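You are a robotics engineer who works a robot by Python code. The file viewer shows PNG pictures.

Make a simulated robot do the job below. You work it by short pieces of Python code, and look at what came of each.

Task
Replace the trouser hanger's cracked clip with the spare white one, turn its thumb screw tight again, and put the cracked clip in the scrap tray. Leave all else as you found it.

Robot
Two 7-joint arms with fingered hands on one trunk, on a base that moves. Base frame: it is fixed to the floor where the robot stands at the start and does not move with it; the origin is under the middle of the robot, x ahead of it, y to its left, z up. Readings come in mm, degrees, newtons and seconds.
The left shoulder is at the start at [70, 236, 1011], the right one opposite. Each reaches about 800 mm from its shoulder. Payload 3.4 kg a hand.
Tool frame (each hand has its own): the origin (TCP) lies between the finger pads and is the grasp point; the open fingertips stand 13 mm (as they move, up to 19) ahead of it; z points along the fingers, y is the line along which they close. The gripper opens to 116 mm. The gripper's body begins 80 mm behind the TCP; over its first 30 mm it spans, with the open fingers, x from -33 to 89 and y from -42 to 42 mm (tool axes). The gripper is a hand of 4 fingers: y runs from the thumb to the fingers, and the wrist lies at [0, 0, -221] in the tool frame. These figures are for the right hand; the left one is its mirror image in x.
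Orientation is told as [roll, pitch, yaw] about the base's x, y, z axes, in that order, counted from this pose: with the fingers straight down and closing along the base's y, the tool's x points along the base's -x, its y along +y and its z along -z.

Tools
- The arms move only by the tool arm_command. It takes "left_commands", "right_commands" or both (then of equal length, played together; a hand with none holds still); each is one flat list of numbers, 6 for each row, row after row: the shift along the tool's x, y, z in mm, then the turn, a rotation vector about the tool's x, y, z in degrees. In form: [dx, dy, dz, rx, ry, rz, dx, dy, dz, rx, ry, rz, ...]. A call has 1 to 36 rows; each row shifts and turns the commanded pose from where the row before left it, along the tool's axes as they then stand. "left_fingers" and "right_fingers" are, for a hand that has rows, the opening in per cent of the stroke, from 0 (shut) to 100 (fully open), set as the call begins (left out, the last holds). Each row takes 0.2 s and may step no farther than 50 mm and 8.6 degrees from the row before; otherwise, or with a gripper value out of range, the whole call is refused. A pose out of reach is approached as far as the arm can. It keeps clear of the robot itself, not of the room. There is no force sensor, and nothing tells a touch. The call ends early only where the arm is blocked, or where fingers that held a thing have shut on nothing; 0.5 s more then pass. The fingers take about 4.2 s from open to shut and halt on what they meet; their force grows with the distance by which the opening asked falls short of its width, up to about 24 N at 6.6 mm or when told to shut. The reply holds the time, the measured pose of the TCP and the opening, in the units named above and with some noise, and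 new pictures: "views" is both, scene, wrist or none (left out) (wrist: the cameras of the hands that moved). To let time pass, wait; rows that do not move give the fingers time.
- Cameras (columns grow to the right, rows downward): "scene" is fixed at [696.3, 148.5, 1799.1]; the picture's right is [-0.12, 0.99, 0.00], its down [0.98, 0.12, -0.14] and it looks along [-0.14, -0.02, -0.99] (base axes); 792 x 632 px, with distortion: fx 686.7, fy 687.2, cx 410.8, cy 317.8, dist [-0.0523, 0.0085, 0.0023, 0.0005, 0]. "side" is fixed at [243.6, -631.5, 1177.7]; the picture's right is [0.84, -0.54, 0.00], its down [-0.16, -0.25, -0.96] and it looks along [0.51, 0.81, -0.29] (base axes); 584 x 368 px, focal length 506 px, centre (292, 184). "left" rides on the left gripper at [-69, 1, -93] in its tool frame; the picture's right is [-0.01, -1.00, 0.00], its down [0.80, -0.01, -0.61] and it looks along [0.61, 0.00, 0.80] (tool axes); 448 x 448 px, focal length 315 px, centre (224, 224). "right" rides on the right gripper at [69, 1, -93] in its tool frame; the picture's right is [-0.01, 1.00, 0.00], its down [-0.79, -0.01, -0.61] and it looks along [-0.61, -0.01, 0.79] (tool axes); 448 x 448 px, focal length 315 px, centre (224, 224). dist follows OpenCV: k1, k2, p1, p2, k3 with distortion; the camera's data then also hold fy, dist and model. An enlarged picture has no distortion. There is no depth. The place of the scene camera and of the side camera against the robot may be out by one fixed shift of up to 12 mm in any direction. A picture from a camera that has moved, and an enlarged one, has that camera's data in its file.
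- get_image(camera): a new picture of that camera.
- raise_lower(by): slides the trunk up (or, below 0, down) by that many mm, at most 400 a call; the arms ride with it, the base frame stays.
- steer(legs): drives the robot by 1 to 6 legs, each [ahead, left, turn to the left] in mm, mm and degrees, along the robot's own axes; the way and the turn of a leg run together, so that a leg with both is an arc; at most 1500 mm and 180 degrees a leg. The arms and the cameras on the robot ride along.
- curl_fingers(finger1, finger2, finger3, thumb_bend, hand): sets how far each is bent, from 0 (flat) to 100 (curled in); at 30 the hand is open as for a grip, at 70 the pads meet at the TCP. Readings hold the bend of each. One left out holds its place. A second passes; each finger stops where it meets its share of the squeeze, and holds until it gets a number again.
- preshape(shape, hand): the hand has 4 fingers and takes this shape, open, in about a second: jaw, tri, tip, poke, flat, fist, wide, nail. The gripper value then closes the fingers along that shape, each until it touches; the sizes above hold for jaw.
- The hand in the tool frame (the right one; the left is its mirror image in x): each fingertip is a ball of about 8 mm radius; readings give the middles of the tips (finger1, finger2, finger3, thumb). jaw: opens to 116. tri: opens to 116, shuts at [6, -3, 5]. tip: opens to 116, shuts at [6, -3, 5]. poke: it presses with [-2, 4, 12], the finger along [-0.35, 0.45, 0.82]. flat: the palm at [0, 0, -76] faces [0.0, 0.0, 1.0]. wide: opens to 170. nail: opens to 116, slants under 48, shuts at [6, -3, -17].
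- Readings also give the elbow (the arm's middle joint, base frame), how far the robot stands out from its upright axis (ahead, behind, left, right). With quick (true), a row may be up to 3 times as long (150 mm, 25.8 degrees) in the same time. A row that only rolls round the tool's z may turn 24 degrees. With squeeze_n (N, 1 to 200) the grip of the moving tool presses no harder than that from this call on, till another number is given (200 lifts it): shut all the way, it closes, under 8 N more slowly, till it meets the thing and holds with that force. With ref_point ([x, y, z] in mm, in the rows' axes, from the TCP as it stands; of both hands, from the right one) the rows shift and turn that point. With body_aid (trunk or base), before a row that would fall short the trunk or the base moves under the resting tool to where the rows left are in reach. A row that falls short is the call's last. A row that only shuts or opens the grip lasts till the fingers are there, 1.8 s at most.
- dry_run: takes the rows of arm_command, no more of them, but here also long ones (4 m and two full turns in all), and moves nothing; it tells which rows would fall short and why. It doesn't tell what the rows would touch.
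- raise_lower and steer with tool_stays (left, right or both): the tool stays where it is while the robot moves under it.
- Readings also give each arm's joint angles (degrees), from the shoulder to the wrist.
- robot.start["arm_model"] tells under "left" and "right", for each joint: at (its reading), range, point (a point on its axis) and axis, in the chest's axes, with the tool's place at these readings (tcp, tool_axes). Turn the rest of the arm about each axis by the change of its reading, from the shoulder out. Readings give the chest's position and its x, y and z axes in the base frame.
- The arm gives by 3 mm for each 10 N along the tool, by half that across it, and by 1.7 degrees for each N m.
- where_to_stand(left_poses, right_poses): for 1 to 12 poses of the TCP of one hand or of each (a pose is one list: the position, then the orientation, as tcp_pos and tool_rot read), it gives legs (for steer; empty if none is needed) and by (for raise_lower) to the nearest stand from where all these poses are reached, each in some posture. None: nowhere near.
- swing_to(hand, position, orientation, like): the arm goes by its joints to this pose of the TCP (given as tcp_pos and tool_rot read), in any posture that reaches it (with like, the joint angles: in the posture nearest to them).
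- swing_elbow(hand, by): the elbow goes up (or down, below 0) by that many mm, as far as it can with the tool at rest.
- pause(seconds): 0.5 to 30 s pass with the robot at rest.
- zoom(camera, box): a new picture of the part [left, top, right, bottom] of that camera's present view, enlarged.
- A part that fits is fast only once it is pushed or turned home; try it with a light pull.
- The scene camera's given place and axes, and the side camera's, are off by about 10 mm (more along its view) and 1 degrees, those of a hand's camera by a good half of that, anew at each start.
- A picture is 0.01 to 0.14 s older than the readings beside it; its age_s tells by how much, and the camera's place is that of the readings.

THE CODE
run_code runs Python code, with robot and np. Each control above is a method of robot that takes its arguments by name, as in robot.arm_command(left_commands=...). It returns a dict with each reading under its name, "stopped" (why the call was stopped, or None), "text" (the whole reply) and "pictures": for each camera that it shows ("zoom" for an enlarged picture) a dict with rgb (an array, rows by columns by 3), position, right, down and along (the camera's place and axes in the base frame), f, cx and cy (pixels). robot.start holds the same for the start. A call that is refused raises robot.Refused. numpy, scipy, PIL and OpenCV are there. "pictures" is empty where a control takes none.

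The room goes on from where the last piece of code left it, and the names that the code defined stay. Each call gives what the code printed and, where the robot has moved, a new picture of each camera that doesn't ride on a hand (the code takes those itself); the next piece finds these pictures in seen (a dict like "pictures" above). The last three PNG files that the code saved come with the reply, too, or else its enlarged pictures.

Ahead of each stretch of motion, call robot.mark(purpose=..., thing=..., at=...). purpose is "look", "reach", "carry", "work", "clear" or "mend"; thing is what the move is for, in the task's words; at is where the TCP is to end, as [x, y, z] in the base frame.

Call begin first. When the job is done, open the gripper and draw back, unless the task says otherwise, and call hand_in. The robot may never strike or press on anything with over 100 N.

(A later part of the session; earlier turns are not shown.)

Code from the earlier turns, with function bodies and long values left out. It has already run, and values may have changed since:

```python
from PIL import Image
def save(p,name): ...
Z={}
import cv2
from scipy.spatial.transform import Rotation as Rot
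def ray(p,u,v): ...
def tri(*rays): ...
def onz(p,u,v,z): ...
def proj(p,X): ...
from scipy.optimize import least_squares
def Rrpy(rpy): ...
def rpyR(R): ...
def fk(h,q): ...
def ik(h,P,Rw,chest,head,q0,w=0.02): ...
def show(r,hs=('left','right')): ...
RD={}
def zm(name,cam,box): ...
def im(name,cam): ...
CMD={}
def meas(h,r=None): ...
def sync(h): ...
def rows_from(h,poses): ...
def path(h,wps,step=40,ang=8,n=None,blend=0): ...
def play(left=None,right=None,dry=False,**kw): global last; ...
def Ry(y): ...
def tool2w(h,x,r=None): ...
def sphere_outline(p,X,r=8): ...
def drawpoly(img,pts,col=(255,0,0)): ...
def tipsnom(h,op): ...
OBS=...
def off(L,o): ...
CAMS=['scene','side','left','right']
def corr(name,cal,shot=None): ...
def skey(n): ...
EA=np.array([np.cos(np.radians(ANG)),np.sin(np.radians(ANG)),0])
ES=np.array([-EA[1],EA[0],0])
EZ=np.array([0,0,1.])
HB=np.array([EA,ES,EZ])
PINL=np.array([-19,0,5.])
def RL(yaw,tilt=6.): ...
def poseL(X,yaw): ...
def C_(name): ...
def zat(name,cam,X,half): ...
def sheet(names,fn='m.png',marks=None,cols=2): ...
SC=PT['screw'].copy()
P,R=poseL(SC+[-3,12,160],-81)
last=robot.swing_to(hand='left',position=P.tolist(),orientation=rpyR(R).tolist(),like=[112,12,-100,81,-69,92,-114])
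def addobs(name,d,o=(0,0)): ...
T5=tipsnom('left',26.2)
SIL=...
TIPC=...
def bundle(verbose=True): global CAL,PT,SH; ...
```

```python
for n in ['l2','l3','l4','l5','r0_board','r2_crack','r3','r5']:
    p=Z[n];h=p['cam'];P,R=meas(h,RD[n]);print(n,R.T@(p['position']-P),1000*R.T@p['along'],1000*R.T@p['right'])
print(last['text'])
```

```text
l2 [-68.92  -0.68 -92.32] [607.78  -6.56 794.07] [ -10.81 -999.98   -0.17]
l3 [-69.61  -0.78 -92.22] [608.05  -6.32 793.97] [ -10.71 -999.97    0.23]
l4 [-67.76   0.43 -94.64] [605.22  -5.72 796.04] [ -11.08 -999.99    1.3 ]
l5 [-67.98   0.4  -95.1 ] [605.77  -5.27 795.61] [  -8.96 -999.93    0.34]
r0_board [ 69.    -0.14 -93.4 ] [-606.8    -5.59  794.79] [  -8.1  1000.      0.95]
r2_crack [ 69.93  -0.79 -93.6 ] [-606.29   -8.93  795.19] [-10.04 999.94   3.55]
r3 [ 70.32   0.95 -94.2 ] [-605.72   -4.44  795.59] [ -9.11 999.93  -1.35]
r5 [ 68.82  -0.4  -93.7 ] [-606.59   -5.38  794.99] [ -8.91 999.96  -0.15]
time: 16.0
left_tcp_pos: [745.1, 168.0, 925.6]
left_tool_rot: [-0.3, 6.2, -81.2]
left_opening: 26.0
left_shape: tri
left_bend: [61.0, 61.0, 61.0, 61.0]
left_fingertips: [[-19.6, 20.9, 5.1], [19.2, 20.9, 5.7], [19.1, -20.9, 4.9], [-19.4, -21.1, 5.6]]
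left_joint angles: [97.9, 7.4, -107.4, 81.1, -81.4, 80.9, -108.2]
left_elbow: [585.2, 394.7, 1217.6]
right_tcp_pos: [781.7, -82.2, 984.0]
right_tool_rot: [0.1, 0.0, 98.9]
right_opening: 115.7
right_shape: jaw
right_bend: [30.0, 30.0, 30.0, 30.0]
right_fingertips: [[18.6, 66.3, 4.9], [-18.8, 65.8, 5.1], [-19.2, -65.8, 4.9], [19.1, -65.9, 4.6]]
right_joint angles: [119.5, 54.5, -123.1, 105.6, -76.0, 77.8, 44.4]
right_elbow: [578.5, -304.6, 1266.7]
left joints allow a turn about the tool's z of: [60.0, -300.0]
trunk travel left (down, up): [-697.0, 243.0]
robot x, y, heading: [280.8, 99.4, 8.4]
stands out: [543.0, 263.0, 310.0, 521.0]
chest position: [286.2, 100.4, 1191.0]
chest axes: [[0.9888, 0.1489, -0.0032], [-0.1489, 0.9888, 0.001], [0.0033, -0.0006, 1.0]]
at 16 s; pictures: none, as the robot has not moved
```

```python
def ortho(B):
    u,_,vt=np.linalg.svd(B);return u@vt
MOUNT={}
for h,s in(('left',-1),('right',1)):
    al=np.array([-.6065*s,-.005,.795]);ri=np.array([-.009,s,0]);MOUNT[h]=(np.array([69.*s,.6,-93.3]),ortho(np.array([ri,np.cross(al,ri),al]).T))
def cam2tool(p,h):
    B=ortho(np.array([p['right'],p['down'],p['along']]).T);R=B@MOUNT[h][1].T;return p['position']-R@MOUNT[h][0],R
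CP={}
for n,p in Z.items():
    if n!='_' and p.get('cam') in('left','right'): CP[skey(n)]=cam2tool(p,p['cam'])
def cpose(h,r=None):
    r=r or last;k=(h,r['time'])
    if k not in CP:
        assert r['time']==last['time'];CP[k]=cam2tool(robot.get_image(camera=h)['pictures'][h],h)
    return CP[k]
def tool2w(h,x,r=None):
    P,R=cpose(h,r);return P+R@np.array(x,float)
bundle()
print('pinch rel',HB@(tool2w('left',PINL)+SH[('left',16.0)][:3]-PT['screw']))
for t in(14.6,16.0): print(CP[('left',t)][0],rpyR(CP[('left',t)][1]))
print(poseL(SC+[-3,12,160],-81)[0],CMD['left'][0])
```

```text
rms 0.8537159216042309 rad 7.750311769268365
 big ('sl_ni', 's_crack') [0.5 2.6]
 big ('sl_ni', 'd_screw') [-0.4 -2.5]
 big ('sl_fe', 'r0_board') [-3.1 -0.1]
 big ('bnr', 'd0') [6.7 1.8]
 big ('sp_ne', 's_spare') [-3.5  0.6]
 big ('sp_ne', 'd_spare') [-3.9  2.6]
 big ('sp_ne', 'r3_spare') [-0.5  2.5]
 big ('sp_fe', 'd_spare') [1.  3.4]
scene [-1.83 -1.24 -8.18  0.26  0.45 -0.45]
side [ 8.58 10.19 -7.34 -0.21  0.05  0.31]
left [ 6.82 -4.98 -5.66 -0.3   0.14  0.04]
right [ 1.41  0.26  4.11 -0.76  0.24 -0.55]
('left', 6.7) [-0.11  0.14 -0.05  0.01  0.01  0.01]
('left', 10.4) [ 0.16 -0.   -0.05 -0.04  0.04  0.02]
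('left', 14.6) [-0.06 -0.01 -0.09  0.01  0.01 -0.04]
('left', 16.0) [ 0.28  0.16 -0.19 -0.05 -0.03  0.01]
('right', 0.0) [-0.04 -0.31  0.01 -0.04  0.02 -0.08]
('right', 5.8) [-0.31  0.53  1.59  0.01 -0.03 -0.02]
('right', 10.4) [ 0.52 -0.54 -0.77 -0.05 -0.01  0.04]
('right', 16.0) [-0.42  0.05  0.13  0.04  0.05  0.07]
screw [749.94 150.73 901.3 ] [0. 0. 0.]
zig [745.54 178.78 893.05] [ 0.1  28.39 -8.25]
tip_n [748.94 136.36 887.35] [ -3.26 -14.03 -13.96]
tip_f [755.29 137.31 887.26] [  3.16 -14.1  -14.04]
bar_n [745.48 140.93 889.79] [ -5.95  -8.98 -11.51]
bar_f [757.27 142.92 889.58] [  6.    -8.87 -11.72]
lev_e [725.52 162.56 888.96] [-22.24  15.55 -12.34]
lev_i [722.31 182.32 888.92] [-22.29  35.56 -12.38]
sl_ni [734.22 188.14 892.55] [-9.6  39.43 -8.75]
sl_fi [753.13 191.41 892.47] [ 9.59 39.66 -8.84]
sl_ne [738.6  160.59 891.9 ] [-9.64 11.53 -9.41]
sl_fe [757.49 163.67 892.73] [ 9.51 11.58 -8.57]
hole [636.11 198.26 805.84] [-104.88   64.94  -95.46]
bnr [605.17 107.87 794.  ] [-149.73  -19.42 -107.3 ]
bfr [821.27 142.37 793.  ] [  69.11  -19.54 -108.3 ]
bnl [552.21 442.79 792.16] [-149.05  319.65 -109.14]
bfl [768.28 476.29 794.35] [  69.6   318.57 -106.95]
sp_ne [612.91 284.11 865.09] [-114.21  153.37  -36.21]
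sp_fe [631.4 287.7 864.5] [-95.39 153.99 -36.8 ]
sp_fi [626.99 315.33 866.17] [-95.36 181.97 -35.13]
sp_ni [608.48 311.79 866.83] [-114.2   181.41  -34.48]
spl_e [599.39 286.78 862.9 ] [-127.14  158.14  -38.4 ]
spl_i [596.15 306.28 862.6 ] [-127.25  177.91  -38.7 ]
post_nl [601.69 339.03 867.4 ] [-116.6   209.38  -33.9 ]
post_fl [624.77 343.31 867.15] [-93.13 209.95 -34.15]
hub [726.   297.89 896.23] [ -0.36 149.09  -5.07]
screw2 [702.44 446.38 902.3 ] [ -0.14 299.44   1.  ]
pinch rel [-2.05  0.31 18.93]
[ 743.24  181.51 1068.64] [ -0.13   6.01 -81.07]
[744.8  168.7  927.43] [ -0.29   6.14 -81.19]
[ 744.01  181.58 1067.44] [747.01 169.58 925.44]
at 16 s; pictures: none, as the robot has not moved
```

```python
SC=PT['screw'].copy()
def sync(h): CMD[h]=cpose(h)
def rel(X): return HB@(np.array(X)-SC)
def W(a,s,z): return SC+HB.T@np.array([a,s,z],float)
def lookL(tag,z=0,marks=None):
    zat('l'+tag,'left',W(0,3,z),85);zat('r'+tag,'right',W(0,0,z-3),37);zat('d'+tag,'side',W(0,8,z-3),20)
    sheet(['l'+tag,'r'+tag,'d'+tag],marks=marks)
    print('pinch rel',rel(tool2w('left',PINL)),'rpy',rpyR(cpose('left')[1]))
sync('left')
play(left=path('left',[poseL(W(0,-.1,9),-81),poseL(W(0,-.1,-.2),-81)],step=7));show(last,['left'])
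lookL('6',marks=[SC])
```

```text
t 17.0 stopped None
left [749.1, 168.1, 908.0] [0.3, 6.2, -80.7] open 26.0 tri q [96.0, 6.6, -108.7, 79.5, -82.9, 79.2, -108.1]
   tips [[-19.6, 20.9, 5.1], [19.2, 20.9, 5.7], [19.1, -20.9, 4.9], [-19.4, -21.1, 5.6]] bend [61.0, 61.0, 61.0, 61.0]
pinch rel [ 2.73 -0.58 -0.71] rpy [  0.15   6.22 -80.62]
at 17 s; pictures: scene, side, m.png
```

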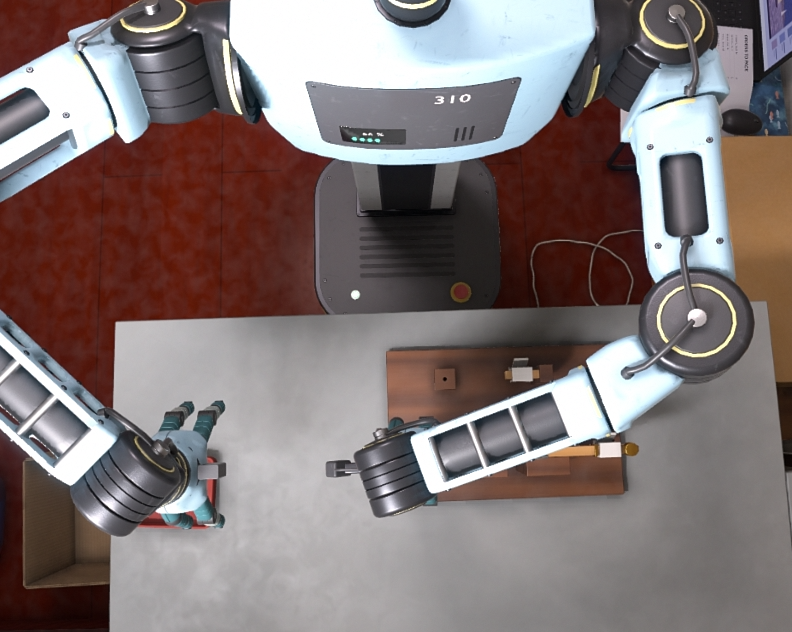

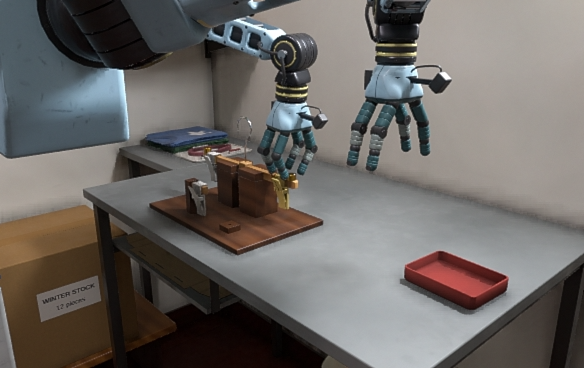

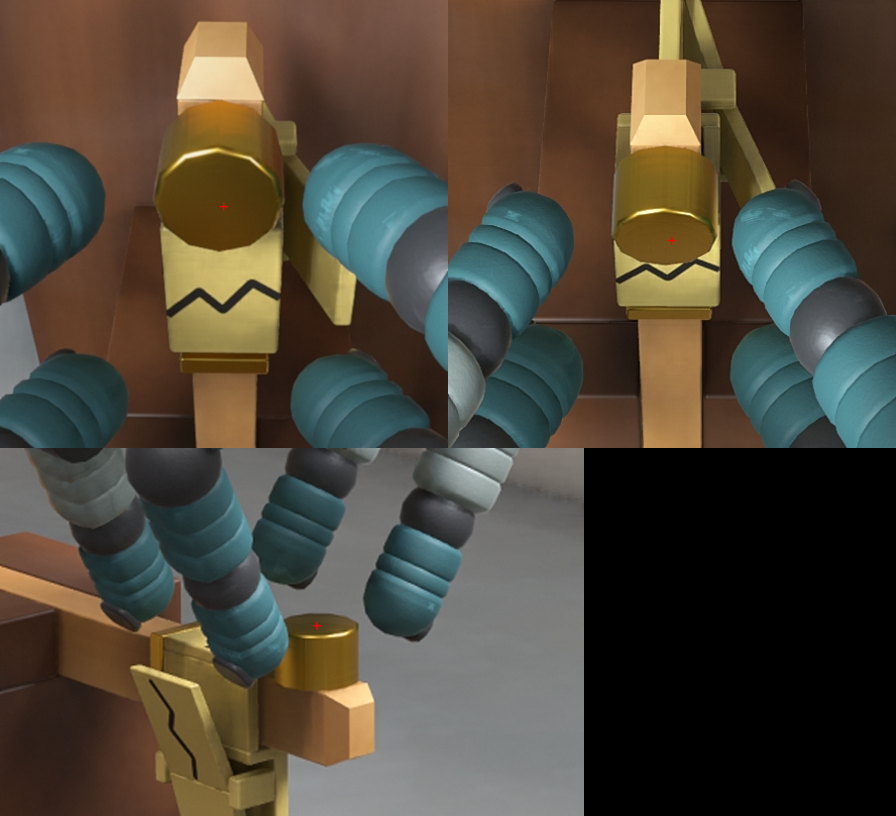

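```python
def compose(A,B): return A[0]+A[1]@B[0],A[1]@B[1]
def inv(A): return -A[1].T@A[0],A[1].T
orig=(np.array([747.01,169.58,925.44]),RL(-81))
CMD['left']=compose(orig,compose(inv(CP[('left',16.0)]),CMD['left']))
def cmdpin(): return rel(CMD['left'][0]+CMD['left'][1]@PINL)
print(cmdpin(),rpyR(CMD['left'][1]))
tgt=poseL(W(0,-.2,-1.0),-81)
play(left=[tgt]*4,left_fingers=0);show(last,['left'])
lookL('7',marks=[SC])
```

```text
[ 2.51  0.36 -2.13] [  0.29   5.85 -80.81]
t 18.4 stopped None
left [747.1, 166.9, 907.7] [0.1, 6.2, -81.1] open 8.1 tri q [96.1, 6.7, -108.6, 80.2, -83.0, 79.2, -108.0]
   tips [[-18.3, 17.0, 4.6], [18.9, 7.7, 4.1], [18.8, -5.9, 5.7], [-18.6, -14.3, 5.3]] bend [64.0, 70.0, 70.0, 66.0]
pinch rel [-0.98 -1.26 -0.34] rpy [  0.13   6.19 -81.17]
at 18 s; pictures: scene, side, m.png
```

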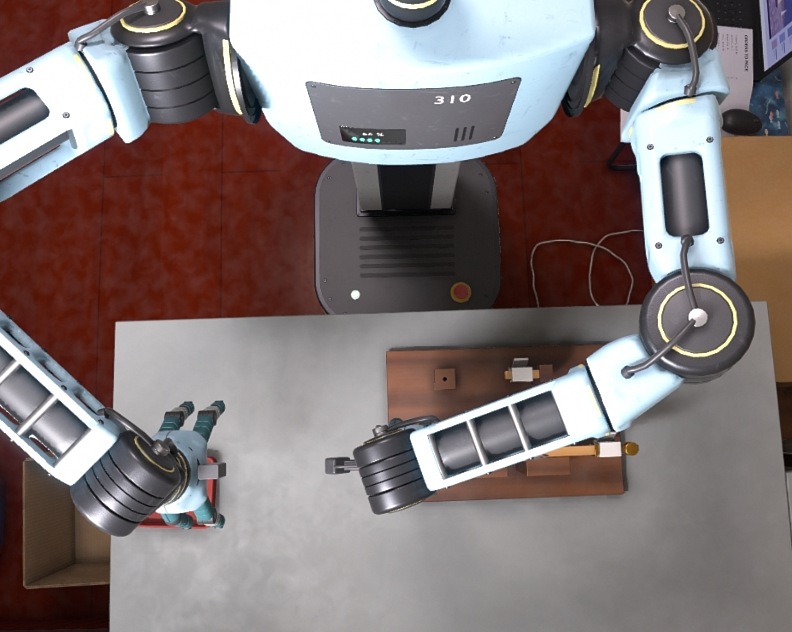

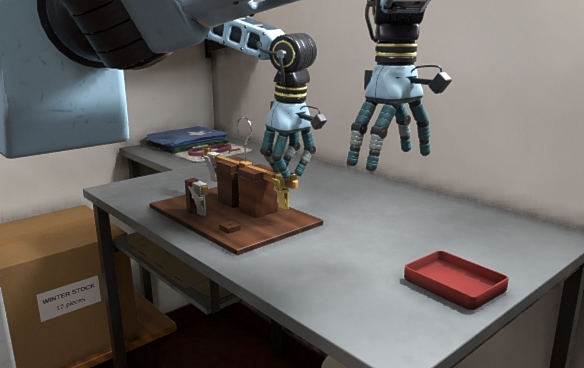

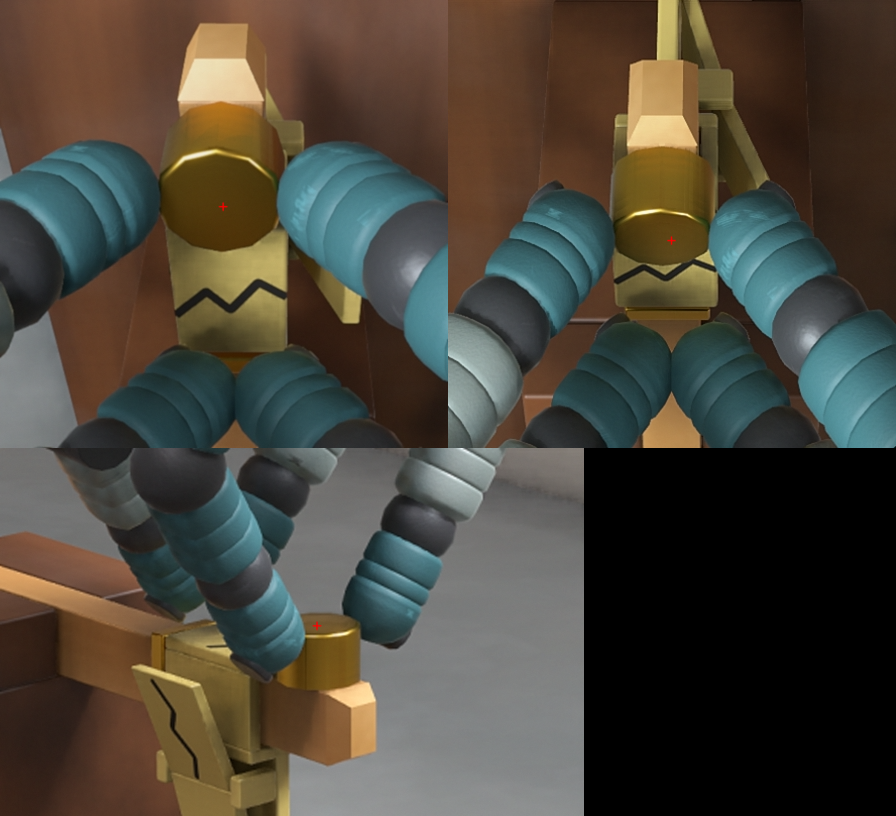

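```python
PINL=np.array([-18.8,1.0,5.]);print(cmdpin())
def turn(y0,y1,p0,p1,zpow=1,step=8.3):
    n=int(np.ceil(abs(y1-y0)/step));out=[];p0=np.array(p0,float);p1=np.array(p1,float)
    for i in range(1,n+1):
        t=i/n;p=p0+(p1-p0)*t;p[2]=p0[2]+(p1[2]-p0[2])*t**zpow;out.append(poseL(W(*p),y0+(y1-y0)*t))
    return out
pp=turn(-81,84,cmdpin(),[0.5,0,0.3],zpow=0.5)
robot.mark(purpose='work',thing='thumb screw',at=pp[-1][0].tolist())
play(left=pp);show(last,['left'])
lookL('8',marks=[SC])
```

```text
[ 1.   -0.   -0.98]
STOPPED stopped in row 5 (left hand): the held thing left the tool; the commanded pose is now the measured one
t 20.2 stopped stopped in row 5 (left hand): the held thing left the tool; the commanded pose is now the measured one
left [738.3, 162.8, 908.6] [0.0, 6.2, -47.0] open 0.0 tri q [96.6, 6.1, -109.4, 78.8, -78.1, 79.0, -76.0]
   tips [[-18.8, 5.3, 3.6], [19.2, 6.1, 5.4], [19.0, -5.9, 5.4], [-19.1, -7.4, 5.2]] bend [71.0, 71.0, 71.0, 70.0]
pinch rel [ 1.78 -1.36  0.58] rpy [  0.13   6.09 -47.01]
at 20 s; pictures: scene, side, m.png
```

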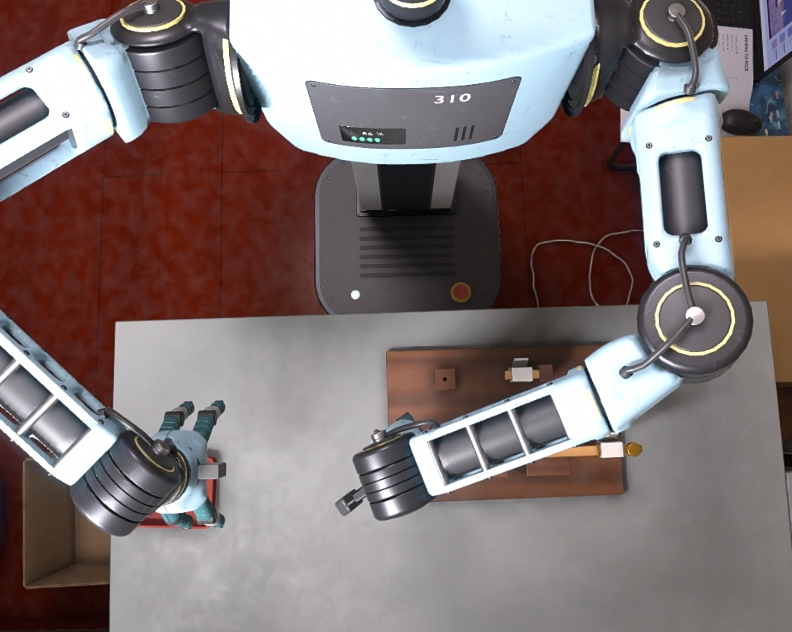

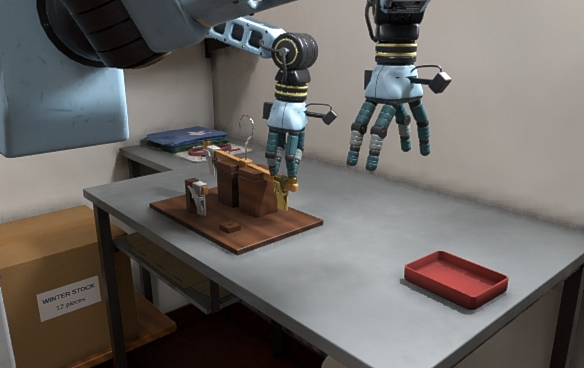

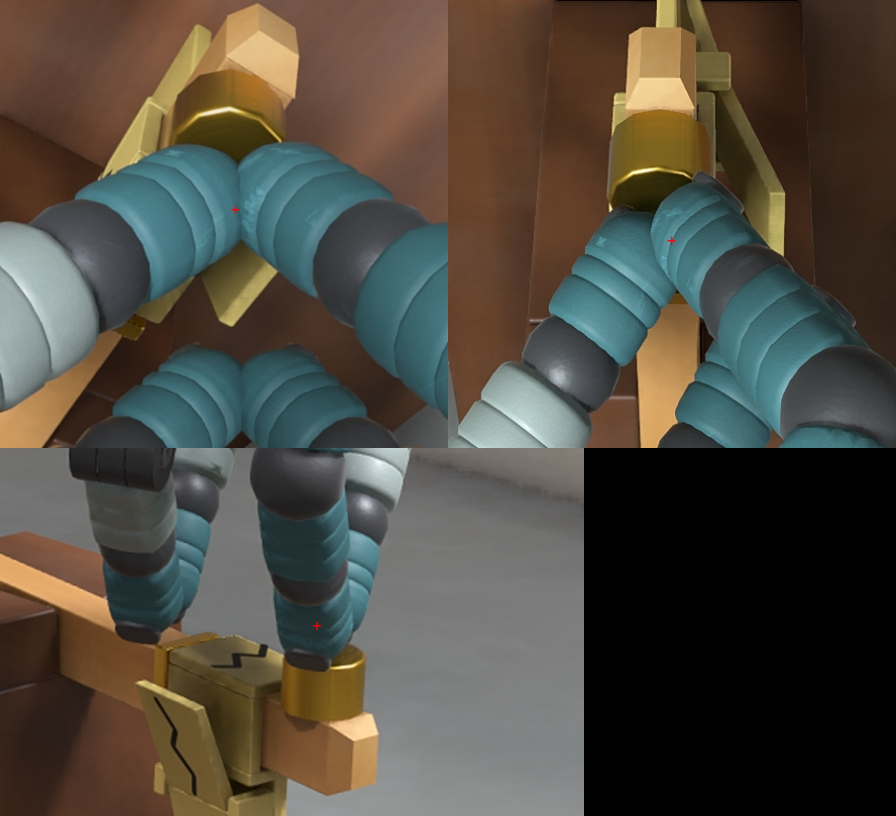

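```python
def sync(h):
    a=cpose(h);b=meas(h);CMD[h]=((a[0]+b[0])/2,ortho(a[1]+b[1]))
sync('left');print(cmdpin())
robot.mark(purpose='mend',thing='thumb screw',at=CMD['left'][0].tolist())
play(left=[CMD['left']]*6,left_fingers=24);show(last,['left'])
lookL('9',marks=[SC,PT['zig'],PT['tip_n']])
zm('d9_all','side',[170,110,330,250]);
```

```text
[ 1.58 -1.06  0.44]
t 22.2 stopped None
left [737.5, 162.6, 907.9] [0.0, 6.1, -47.1] open 28.4 tri q [96.6, 6.1, -109.5, 78.7, -78.1, 79.0, -76.0]
   tips [[-19.9, 21.9, 4.7], [19.4, 22.5, 5.1], [19.2, -21.8, 5.2], [-18.9, -22.0, 3.7]] bend [61.0, 60.0, 60.0, 60.0]
pinch rel [0.93 0.16 0.48] rpy [  0.02   6.38 -47.1 ]
d9_all 1328.8 402.4 194.5 [ 243.6 -631.5 1177.7]
at 22 s; pictures: scene, side, m.png, d9_all.png
```

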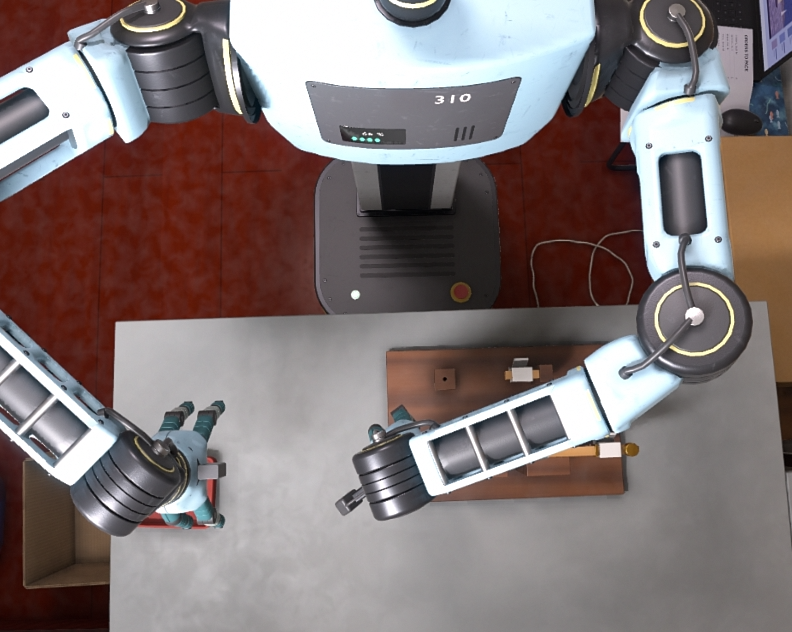

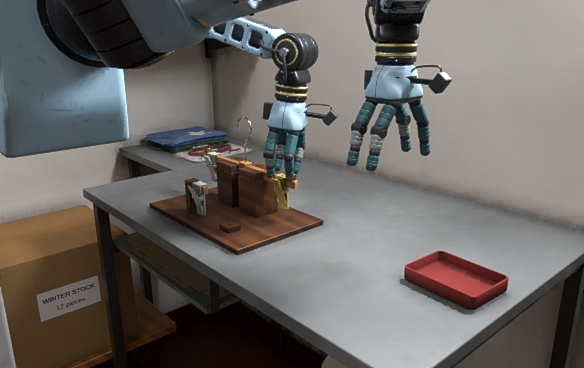

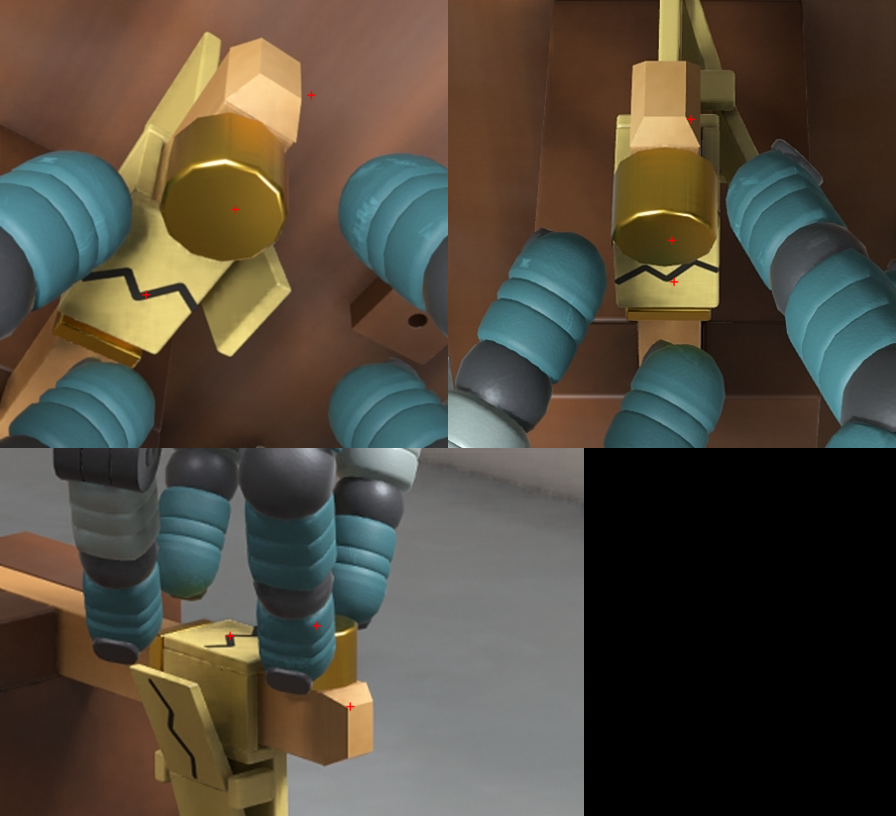

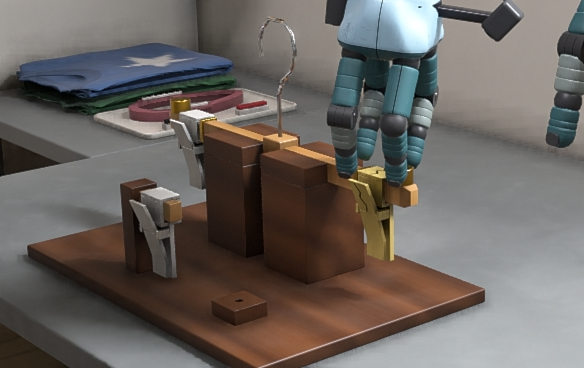

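```python
def truepin(name,u,v,ztop=0):
    e=onz(C_(name),u,v,SC[2]+ztop);e[2]=SC[2]
    return HB@(tool2w('left',PINL,RD[name])-e)
for n,u,v in[('l6',219.5,199),('l7',220,200),('l9',224,209)]: print(n,truepin(n,u,v))
tp=truepin('l9',224,209)
CMD['left']=(CMD['left'][0]+HB.T@(tp-cmdpin()),CMD['left'][1])
def RL(yaw,tilt=10.): return Ry(yaw)@Rot.from_euler('y',tilt,degrees=True).as_matrix()
pp=path('left',[poseL(W(0,0,-1.5),-75),poseL(W(0,0,-4),-103)],step=7)
robot.mark(purpose='mend',thing='thumb screw',at=pp[-1][0].tolist())
play(left=pp,left_fingers=21);show(last,['left'])
lookL('10',marks=[SC])
```

```text
l6 [ 3.18  0.91 -0.69]
l7 [-0.36  0.06 -0.32]
l9 [-0.42 -0.65  0.48]
t 24.4 stopped None
left [754.4, 166.5, 905.6] [0.4, 10.1, -103.1] open 22.4 tri q [96.4, 4.1, -110.0, 79.2, -86.4, 79.8, -127.5]
   tips [[-19.4, 20.5, 5.1], [19.4, 20.2, 5.0], [19.0, -19.5, 4.6], [-18.4, -19.9, 4.9]] bend [62.0, 62.0, 62.0, 62.0]
pinch rel [-0.01 -1.21 -4.24] rpy [   0.18   10.13 -103.02]
at 24 s; pictures: scene, side, m.png
```

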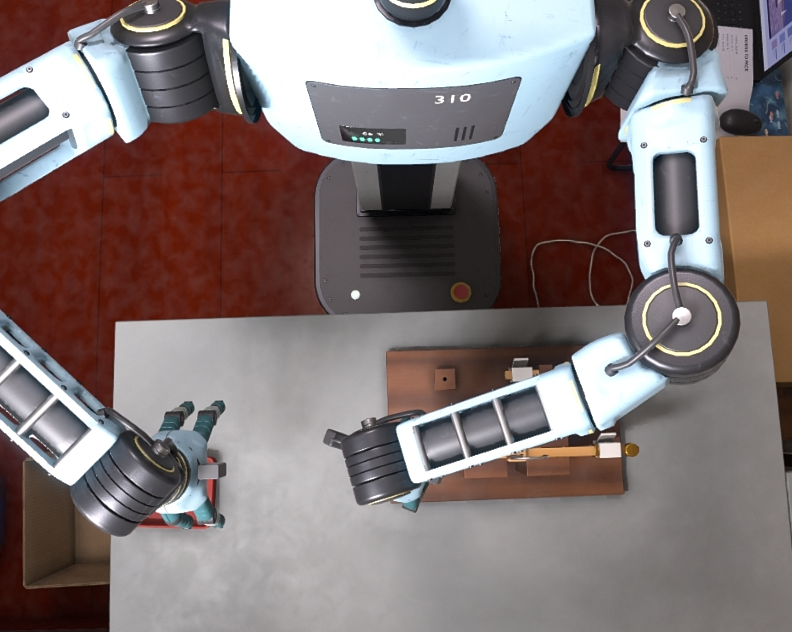

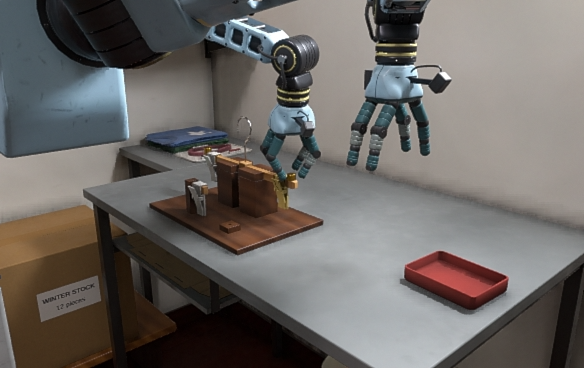

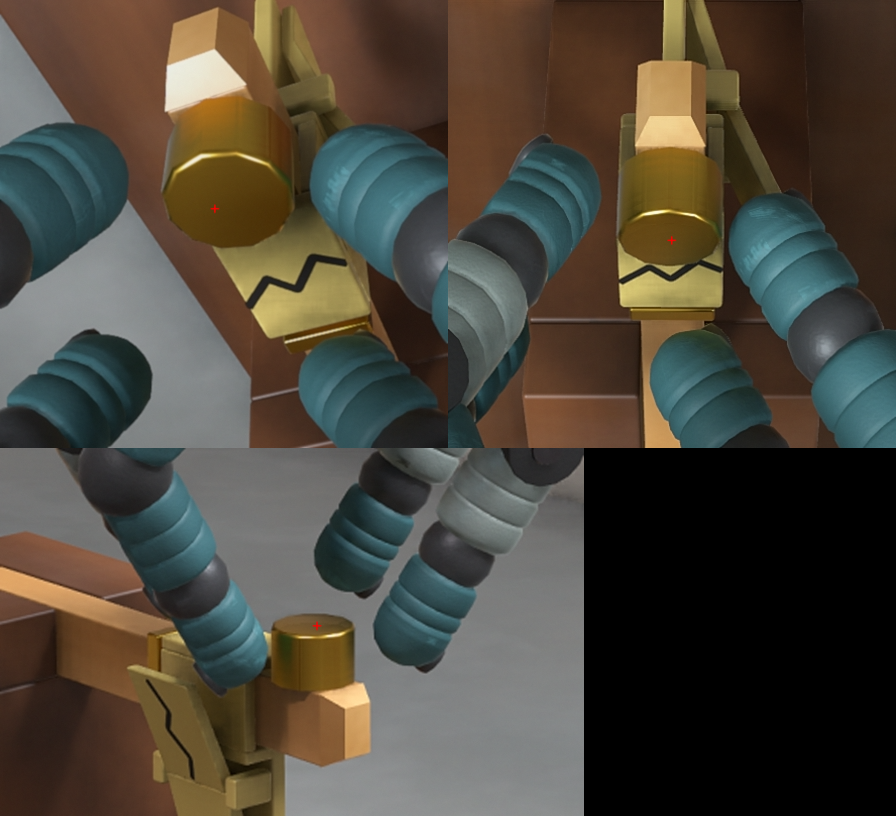

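```python
print(truepin('l10',228,199), cmdpin())
def overlay(names,h,tips,fn='m.png',marks=(),dX=np.zeros(3),cols=2):
    keep={}
    for n in names:
        keep[n]=Z[n]['rgb'];img=keep[n].copy()
        for t in tips: drawpoly(img,sphere_outline(C_(n),tool2w(h,t,RD[n])+(0 if Z[n]['cam']==h else dX),7.8),(255,255,0))
        Z[n]['rgb']=img
    sheet(names,fn,list(marks),cols)
    for n in names: Z[n]['rgb']=keep[n]
overlay(['l10','r10','d10'],'left',tipsnom('left',24),marks=[SC])
```

```text
[ 2.35 -0.26 -4.24] [ 0.  0. -4.]
at 24 s; pictures: m.png
```

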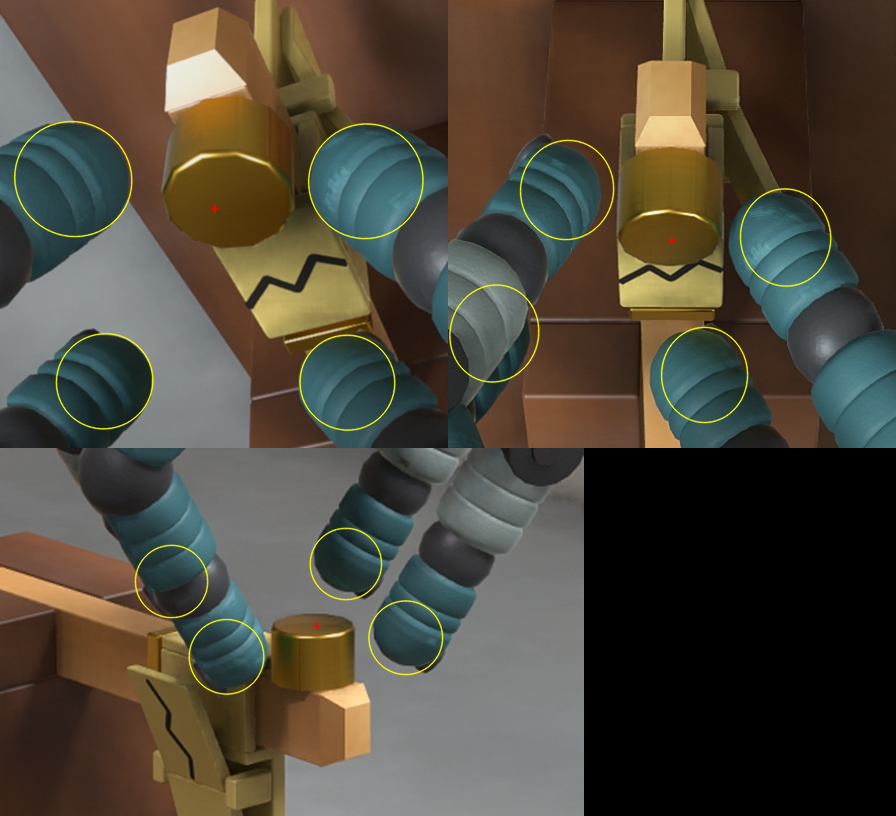

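```python
def setpin(tp): CMD['left']=(CMD['left'][0]+HB.T@(np.array(tp,float)-cmdpin()),CMD['left'][1])
setpin([1.0,-0.9,-3.1])
robot.mark(purpose='work',thing='thumb screw',at=poseL(W(0,0,-4),-60)[0].tolist())
play(left=[poseL(W(0.3,0,-3.9),-103)]*4,left_fingers=0);show(last,['left'])
lookL('11')
play(left=turn(-103,-59,cmdpin(),[0.2,0,-3.7],step=6));show(last,['left'])
lookL('12')
sheet(['l11','r11','d11','l12','r12','d12'],marks=[SC],cols=3)
```

```text
t 25.8 stopped None
left [753.7, 167.9, 904.5] [0.4, 10.1, -103.0] open 9.7 tri q [96.4, 4.4, -110.1, 79.7, -86.5, 79.7, -127.3]
   tips [[-18.3, 14.6, 4.6], [18.8, 5.3, 4.1], [19.5, -5.2, 4.2], [-18.4, -14.0, 4.6]] bend [66.0, 72.0, 72.0, 65.0]
pinch rel [-0.36 -0.21 -4.8 ] rpy [   0.3    10.07 -102.77]
t 27.9 stopped None
left [740.6, 165.7, 904.7] [0.1, 10.1, -59.1] open 10.0 tri q [95.9, 2.8, -110.2, 74.6, -78.6, 82.5, -88.7]
   tips [[-18.3, 14.6, 4.6], [19.4, 4.9, 3.5], [18.7, -4.2, 2.5], [-18.8, -12.9, 3.3]] bend [66.0, 72.0, 72.0, 65.0]
pinch rel [ 0.44  0.57 -3.56] rpy [  0.03  10.11 -59.14]
at 28 s; pictures: scene, side, m.png
```

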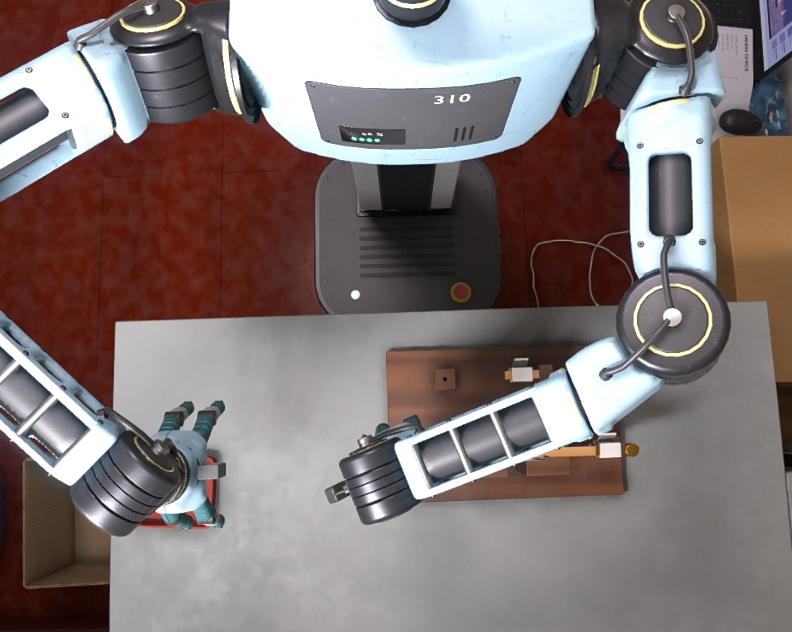

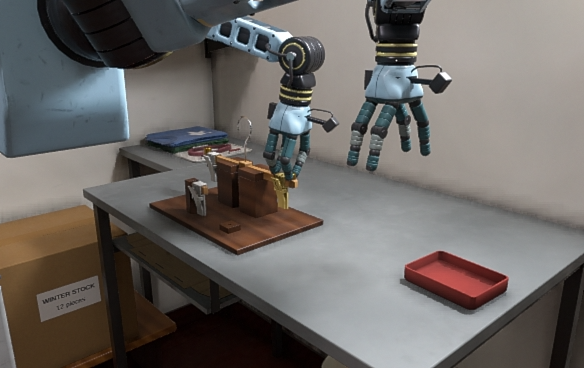

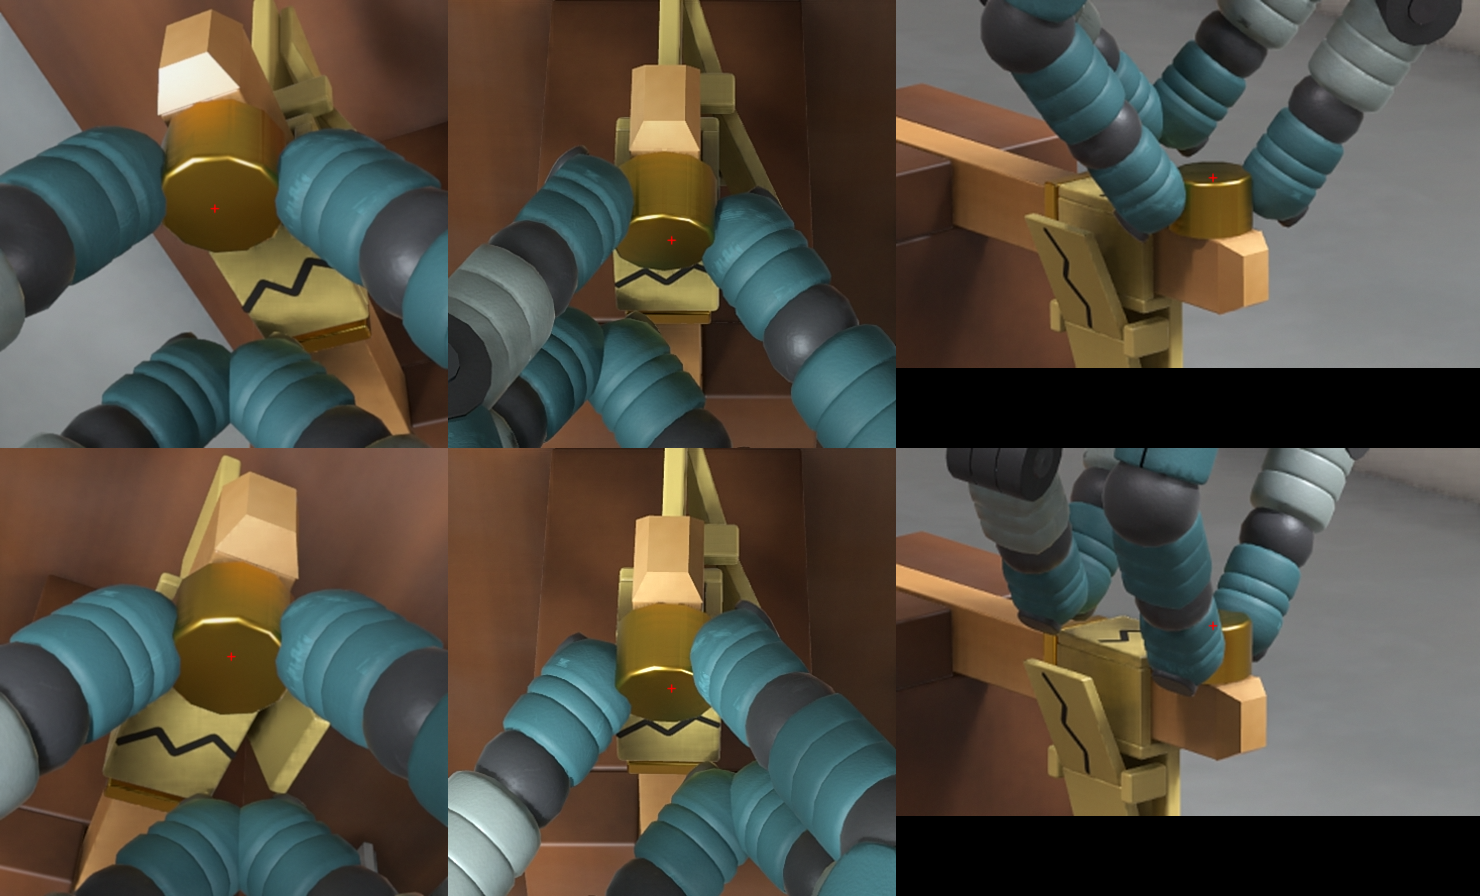

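```python
def topview(n,ctr,half=14,res=16):
    p=C_(n);g=(np.arange(2*half*res)+.5)/res-half;A,Sx=np.meshgrid(-g,g)
    X=ctr+A[...,None]*EA+Sx[...,None]*ES-p['position'];z=X@p['along']
    u=p['cx']+p['f']*(X@p['right'])/z-.5;v=p['cy']+p['f']*(X@p['down'])/z-.5
    return cv2.remap(p['rgb'],u.astype(np.float32),v.astype(np.float32),cv2.INTER_CUBIC)
def crop(n,b,k): return cv2.resize(Z[n]['rgb'][b[1]:b[3],b[0]:b[2]],None,fx=k,fy=k,interpolation=cv2.INTER_CUBIC)
Image.fromarray(np.hstack([topview(n,SC) for n in['l6','l11','l12']])).save('a.png')
Image.fromarray(np.hstack([crop(n,[150,50,290,280],3) for n in['r6','r11','r12']])).save('b.png')
```

```text
at 28 s; pictures: a.png, b.png
```

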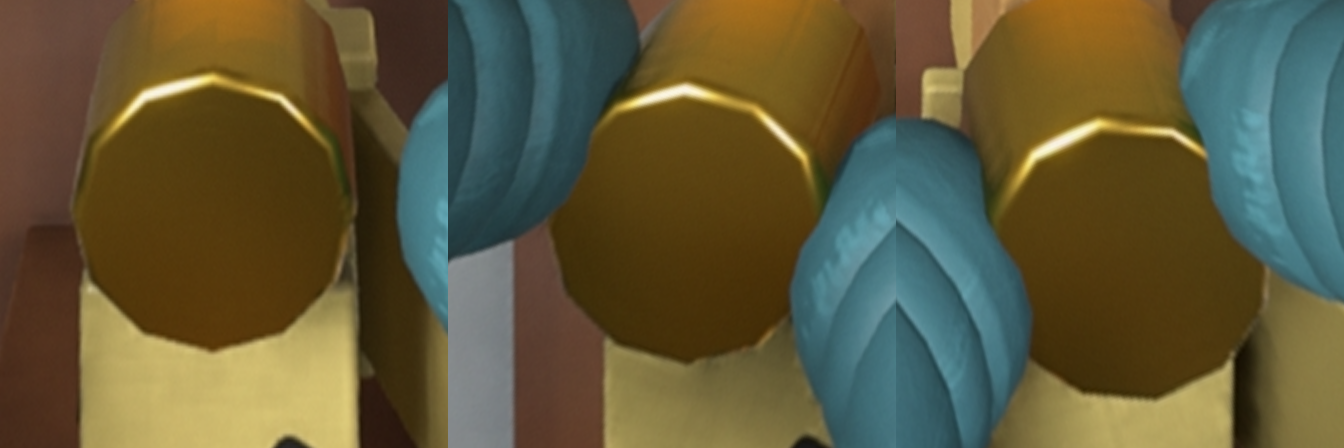

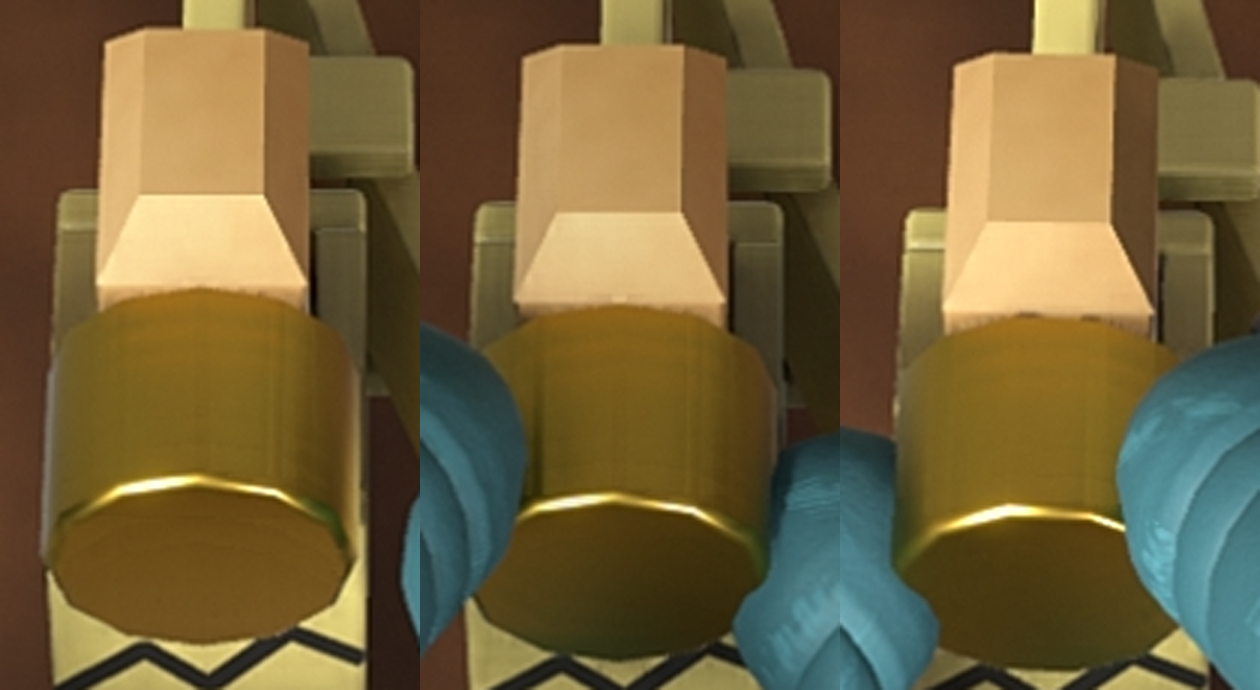

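```python
def RL(yaw,tilt=6.): return Ry(yaw)@Rot.from_euler('y',tilt,degrees=True).as_matrix()
pp=[CMD['left']]*3+path('left',[poseL(W(0,0,-1.3),-85),poseL(W(0,0,-1.3),-105),poseL(W(0,0,-1.3),-125)],step=8,ang=8.3)
robot.mark(purpose='work',thing='thumb screw',at=pp[-1][0].tolist())
play(left=pp,left_fingers=21);show(last,['left'])
lookL('13')
overlay(['l13','r13','d13'],'left',tipsnom('left',24.4),marks=[SC])
```

```text
t 31.4 stopped None
left [761.2, 166.5, 907.1] [0.1, 6.0, -124.9] open 24.4 tri q [95.5, 7.8, -108.1, 81.4, -87.2, 76.5, -150.4]
   tips [[-19.2, 19.8, 4.7], [18.6, 20.1, 4.6], [19.0, -20.4, 5.4], [-19.5, -20.9, 4.9]] bend [62.0, 62.0, 62.0, 61.0]
pinch rel [ 0.92  0.49 -0.6 ] rpy [   0.07    5.92 -124.75]
at 31 s; pictures: scene, side, m.png
```

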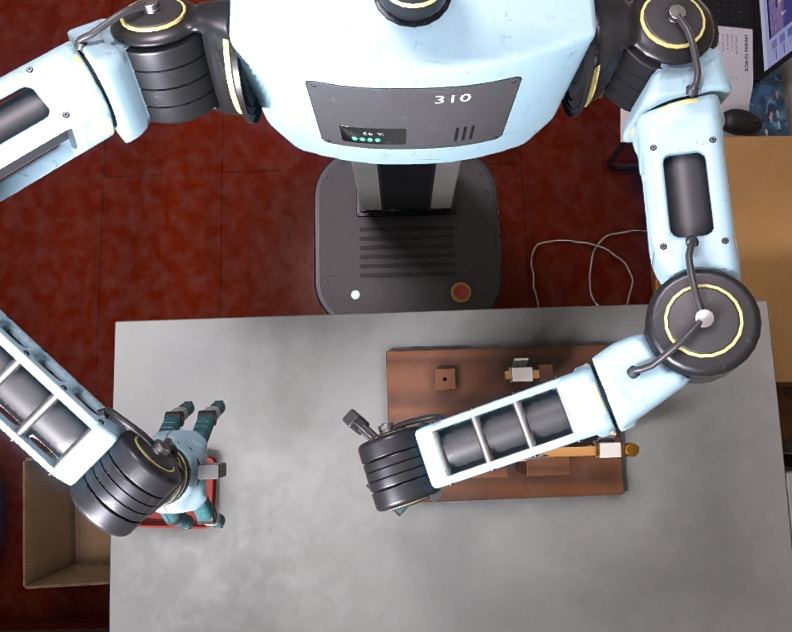

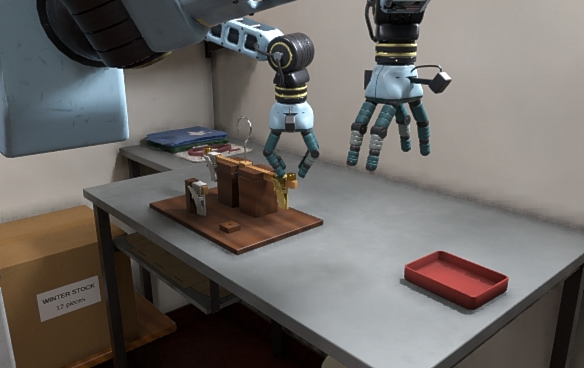

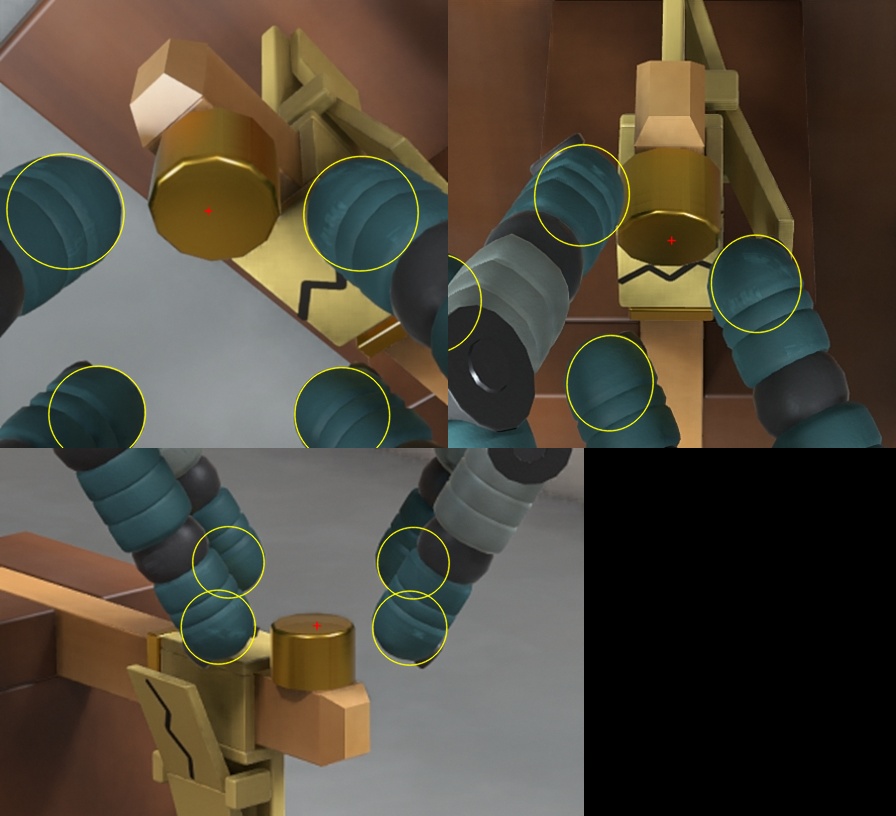

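```python
PINL=np.array([-18.8,0.3,5.]);print(truepin('l13',214,210),cmdpin())
setpin([-0.7,0.1,-0.5])
play(left=[poseL(W(-0.4,0,-1.7),-125)]*4,left_fingers=0,squeeze_n=12);show(last,['left'])
lookL('14')
play(left=turn(-125,-80,cmdpin(),[-0.4,0,-1.6]));show(last,['left'])
lookL('15')
sheet(['l14','r14','d14','l15','r15','d15'],marks=[SC],cols=3)
Image.fromarray(np.hstack([topview(n,SC) for n in['l13','l14','l15']])).save('a.png')
```

```text
[ 1.1   0.56 -0.6 ] [-0.5   0.49 -1.3 ]
t 32.7 stopped None
left [760.3, 167.7, 906.8] [0.1, 6.0, -124.8] open 8.7 tri q [95.5, 7.8, -108.2, 81.3, -87.2, 76.5, -150.4]
   tips [[-19.1, 15.4, 3.1], [19.1, 6.7, 3.4], [18.5, -6.3, 3.5], [-18.7, -15.3, 5.7]] bend [65.0, 71.0, 71.0, 65.0]
pinch rel [ 1.26  2.04 -1.74] rpy [  -0.11    5.98 -124.71]
t 34.4 stopped None
left [746.7, 169.4, 905.3] [-0.3, 6.0, -80.0] open 9.2 tri q [96.0, 6.9, -109.2, 79.9, -82.4, 78.7, -107.5]
   tips [[-19.1, 14.1, 4.7], [19.8, 5.4, 3.6], [19.4, -5.9, 4.5], [-18.7, -14.2, 4.2]] bend [66.0, 71.0, 71.0, 65.0]
pinch rel [ 0.22  0.99 -1.2 ] rpy [ -0.19   6.11 -80.  ]
at 34 s; pictures: scene, side, m.png, a.png
```

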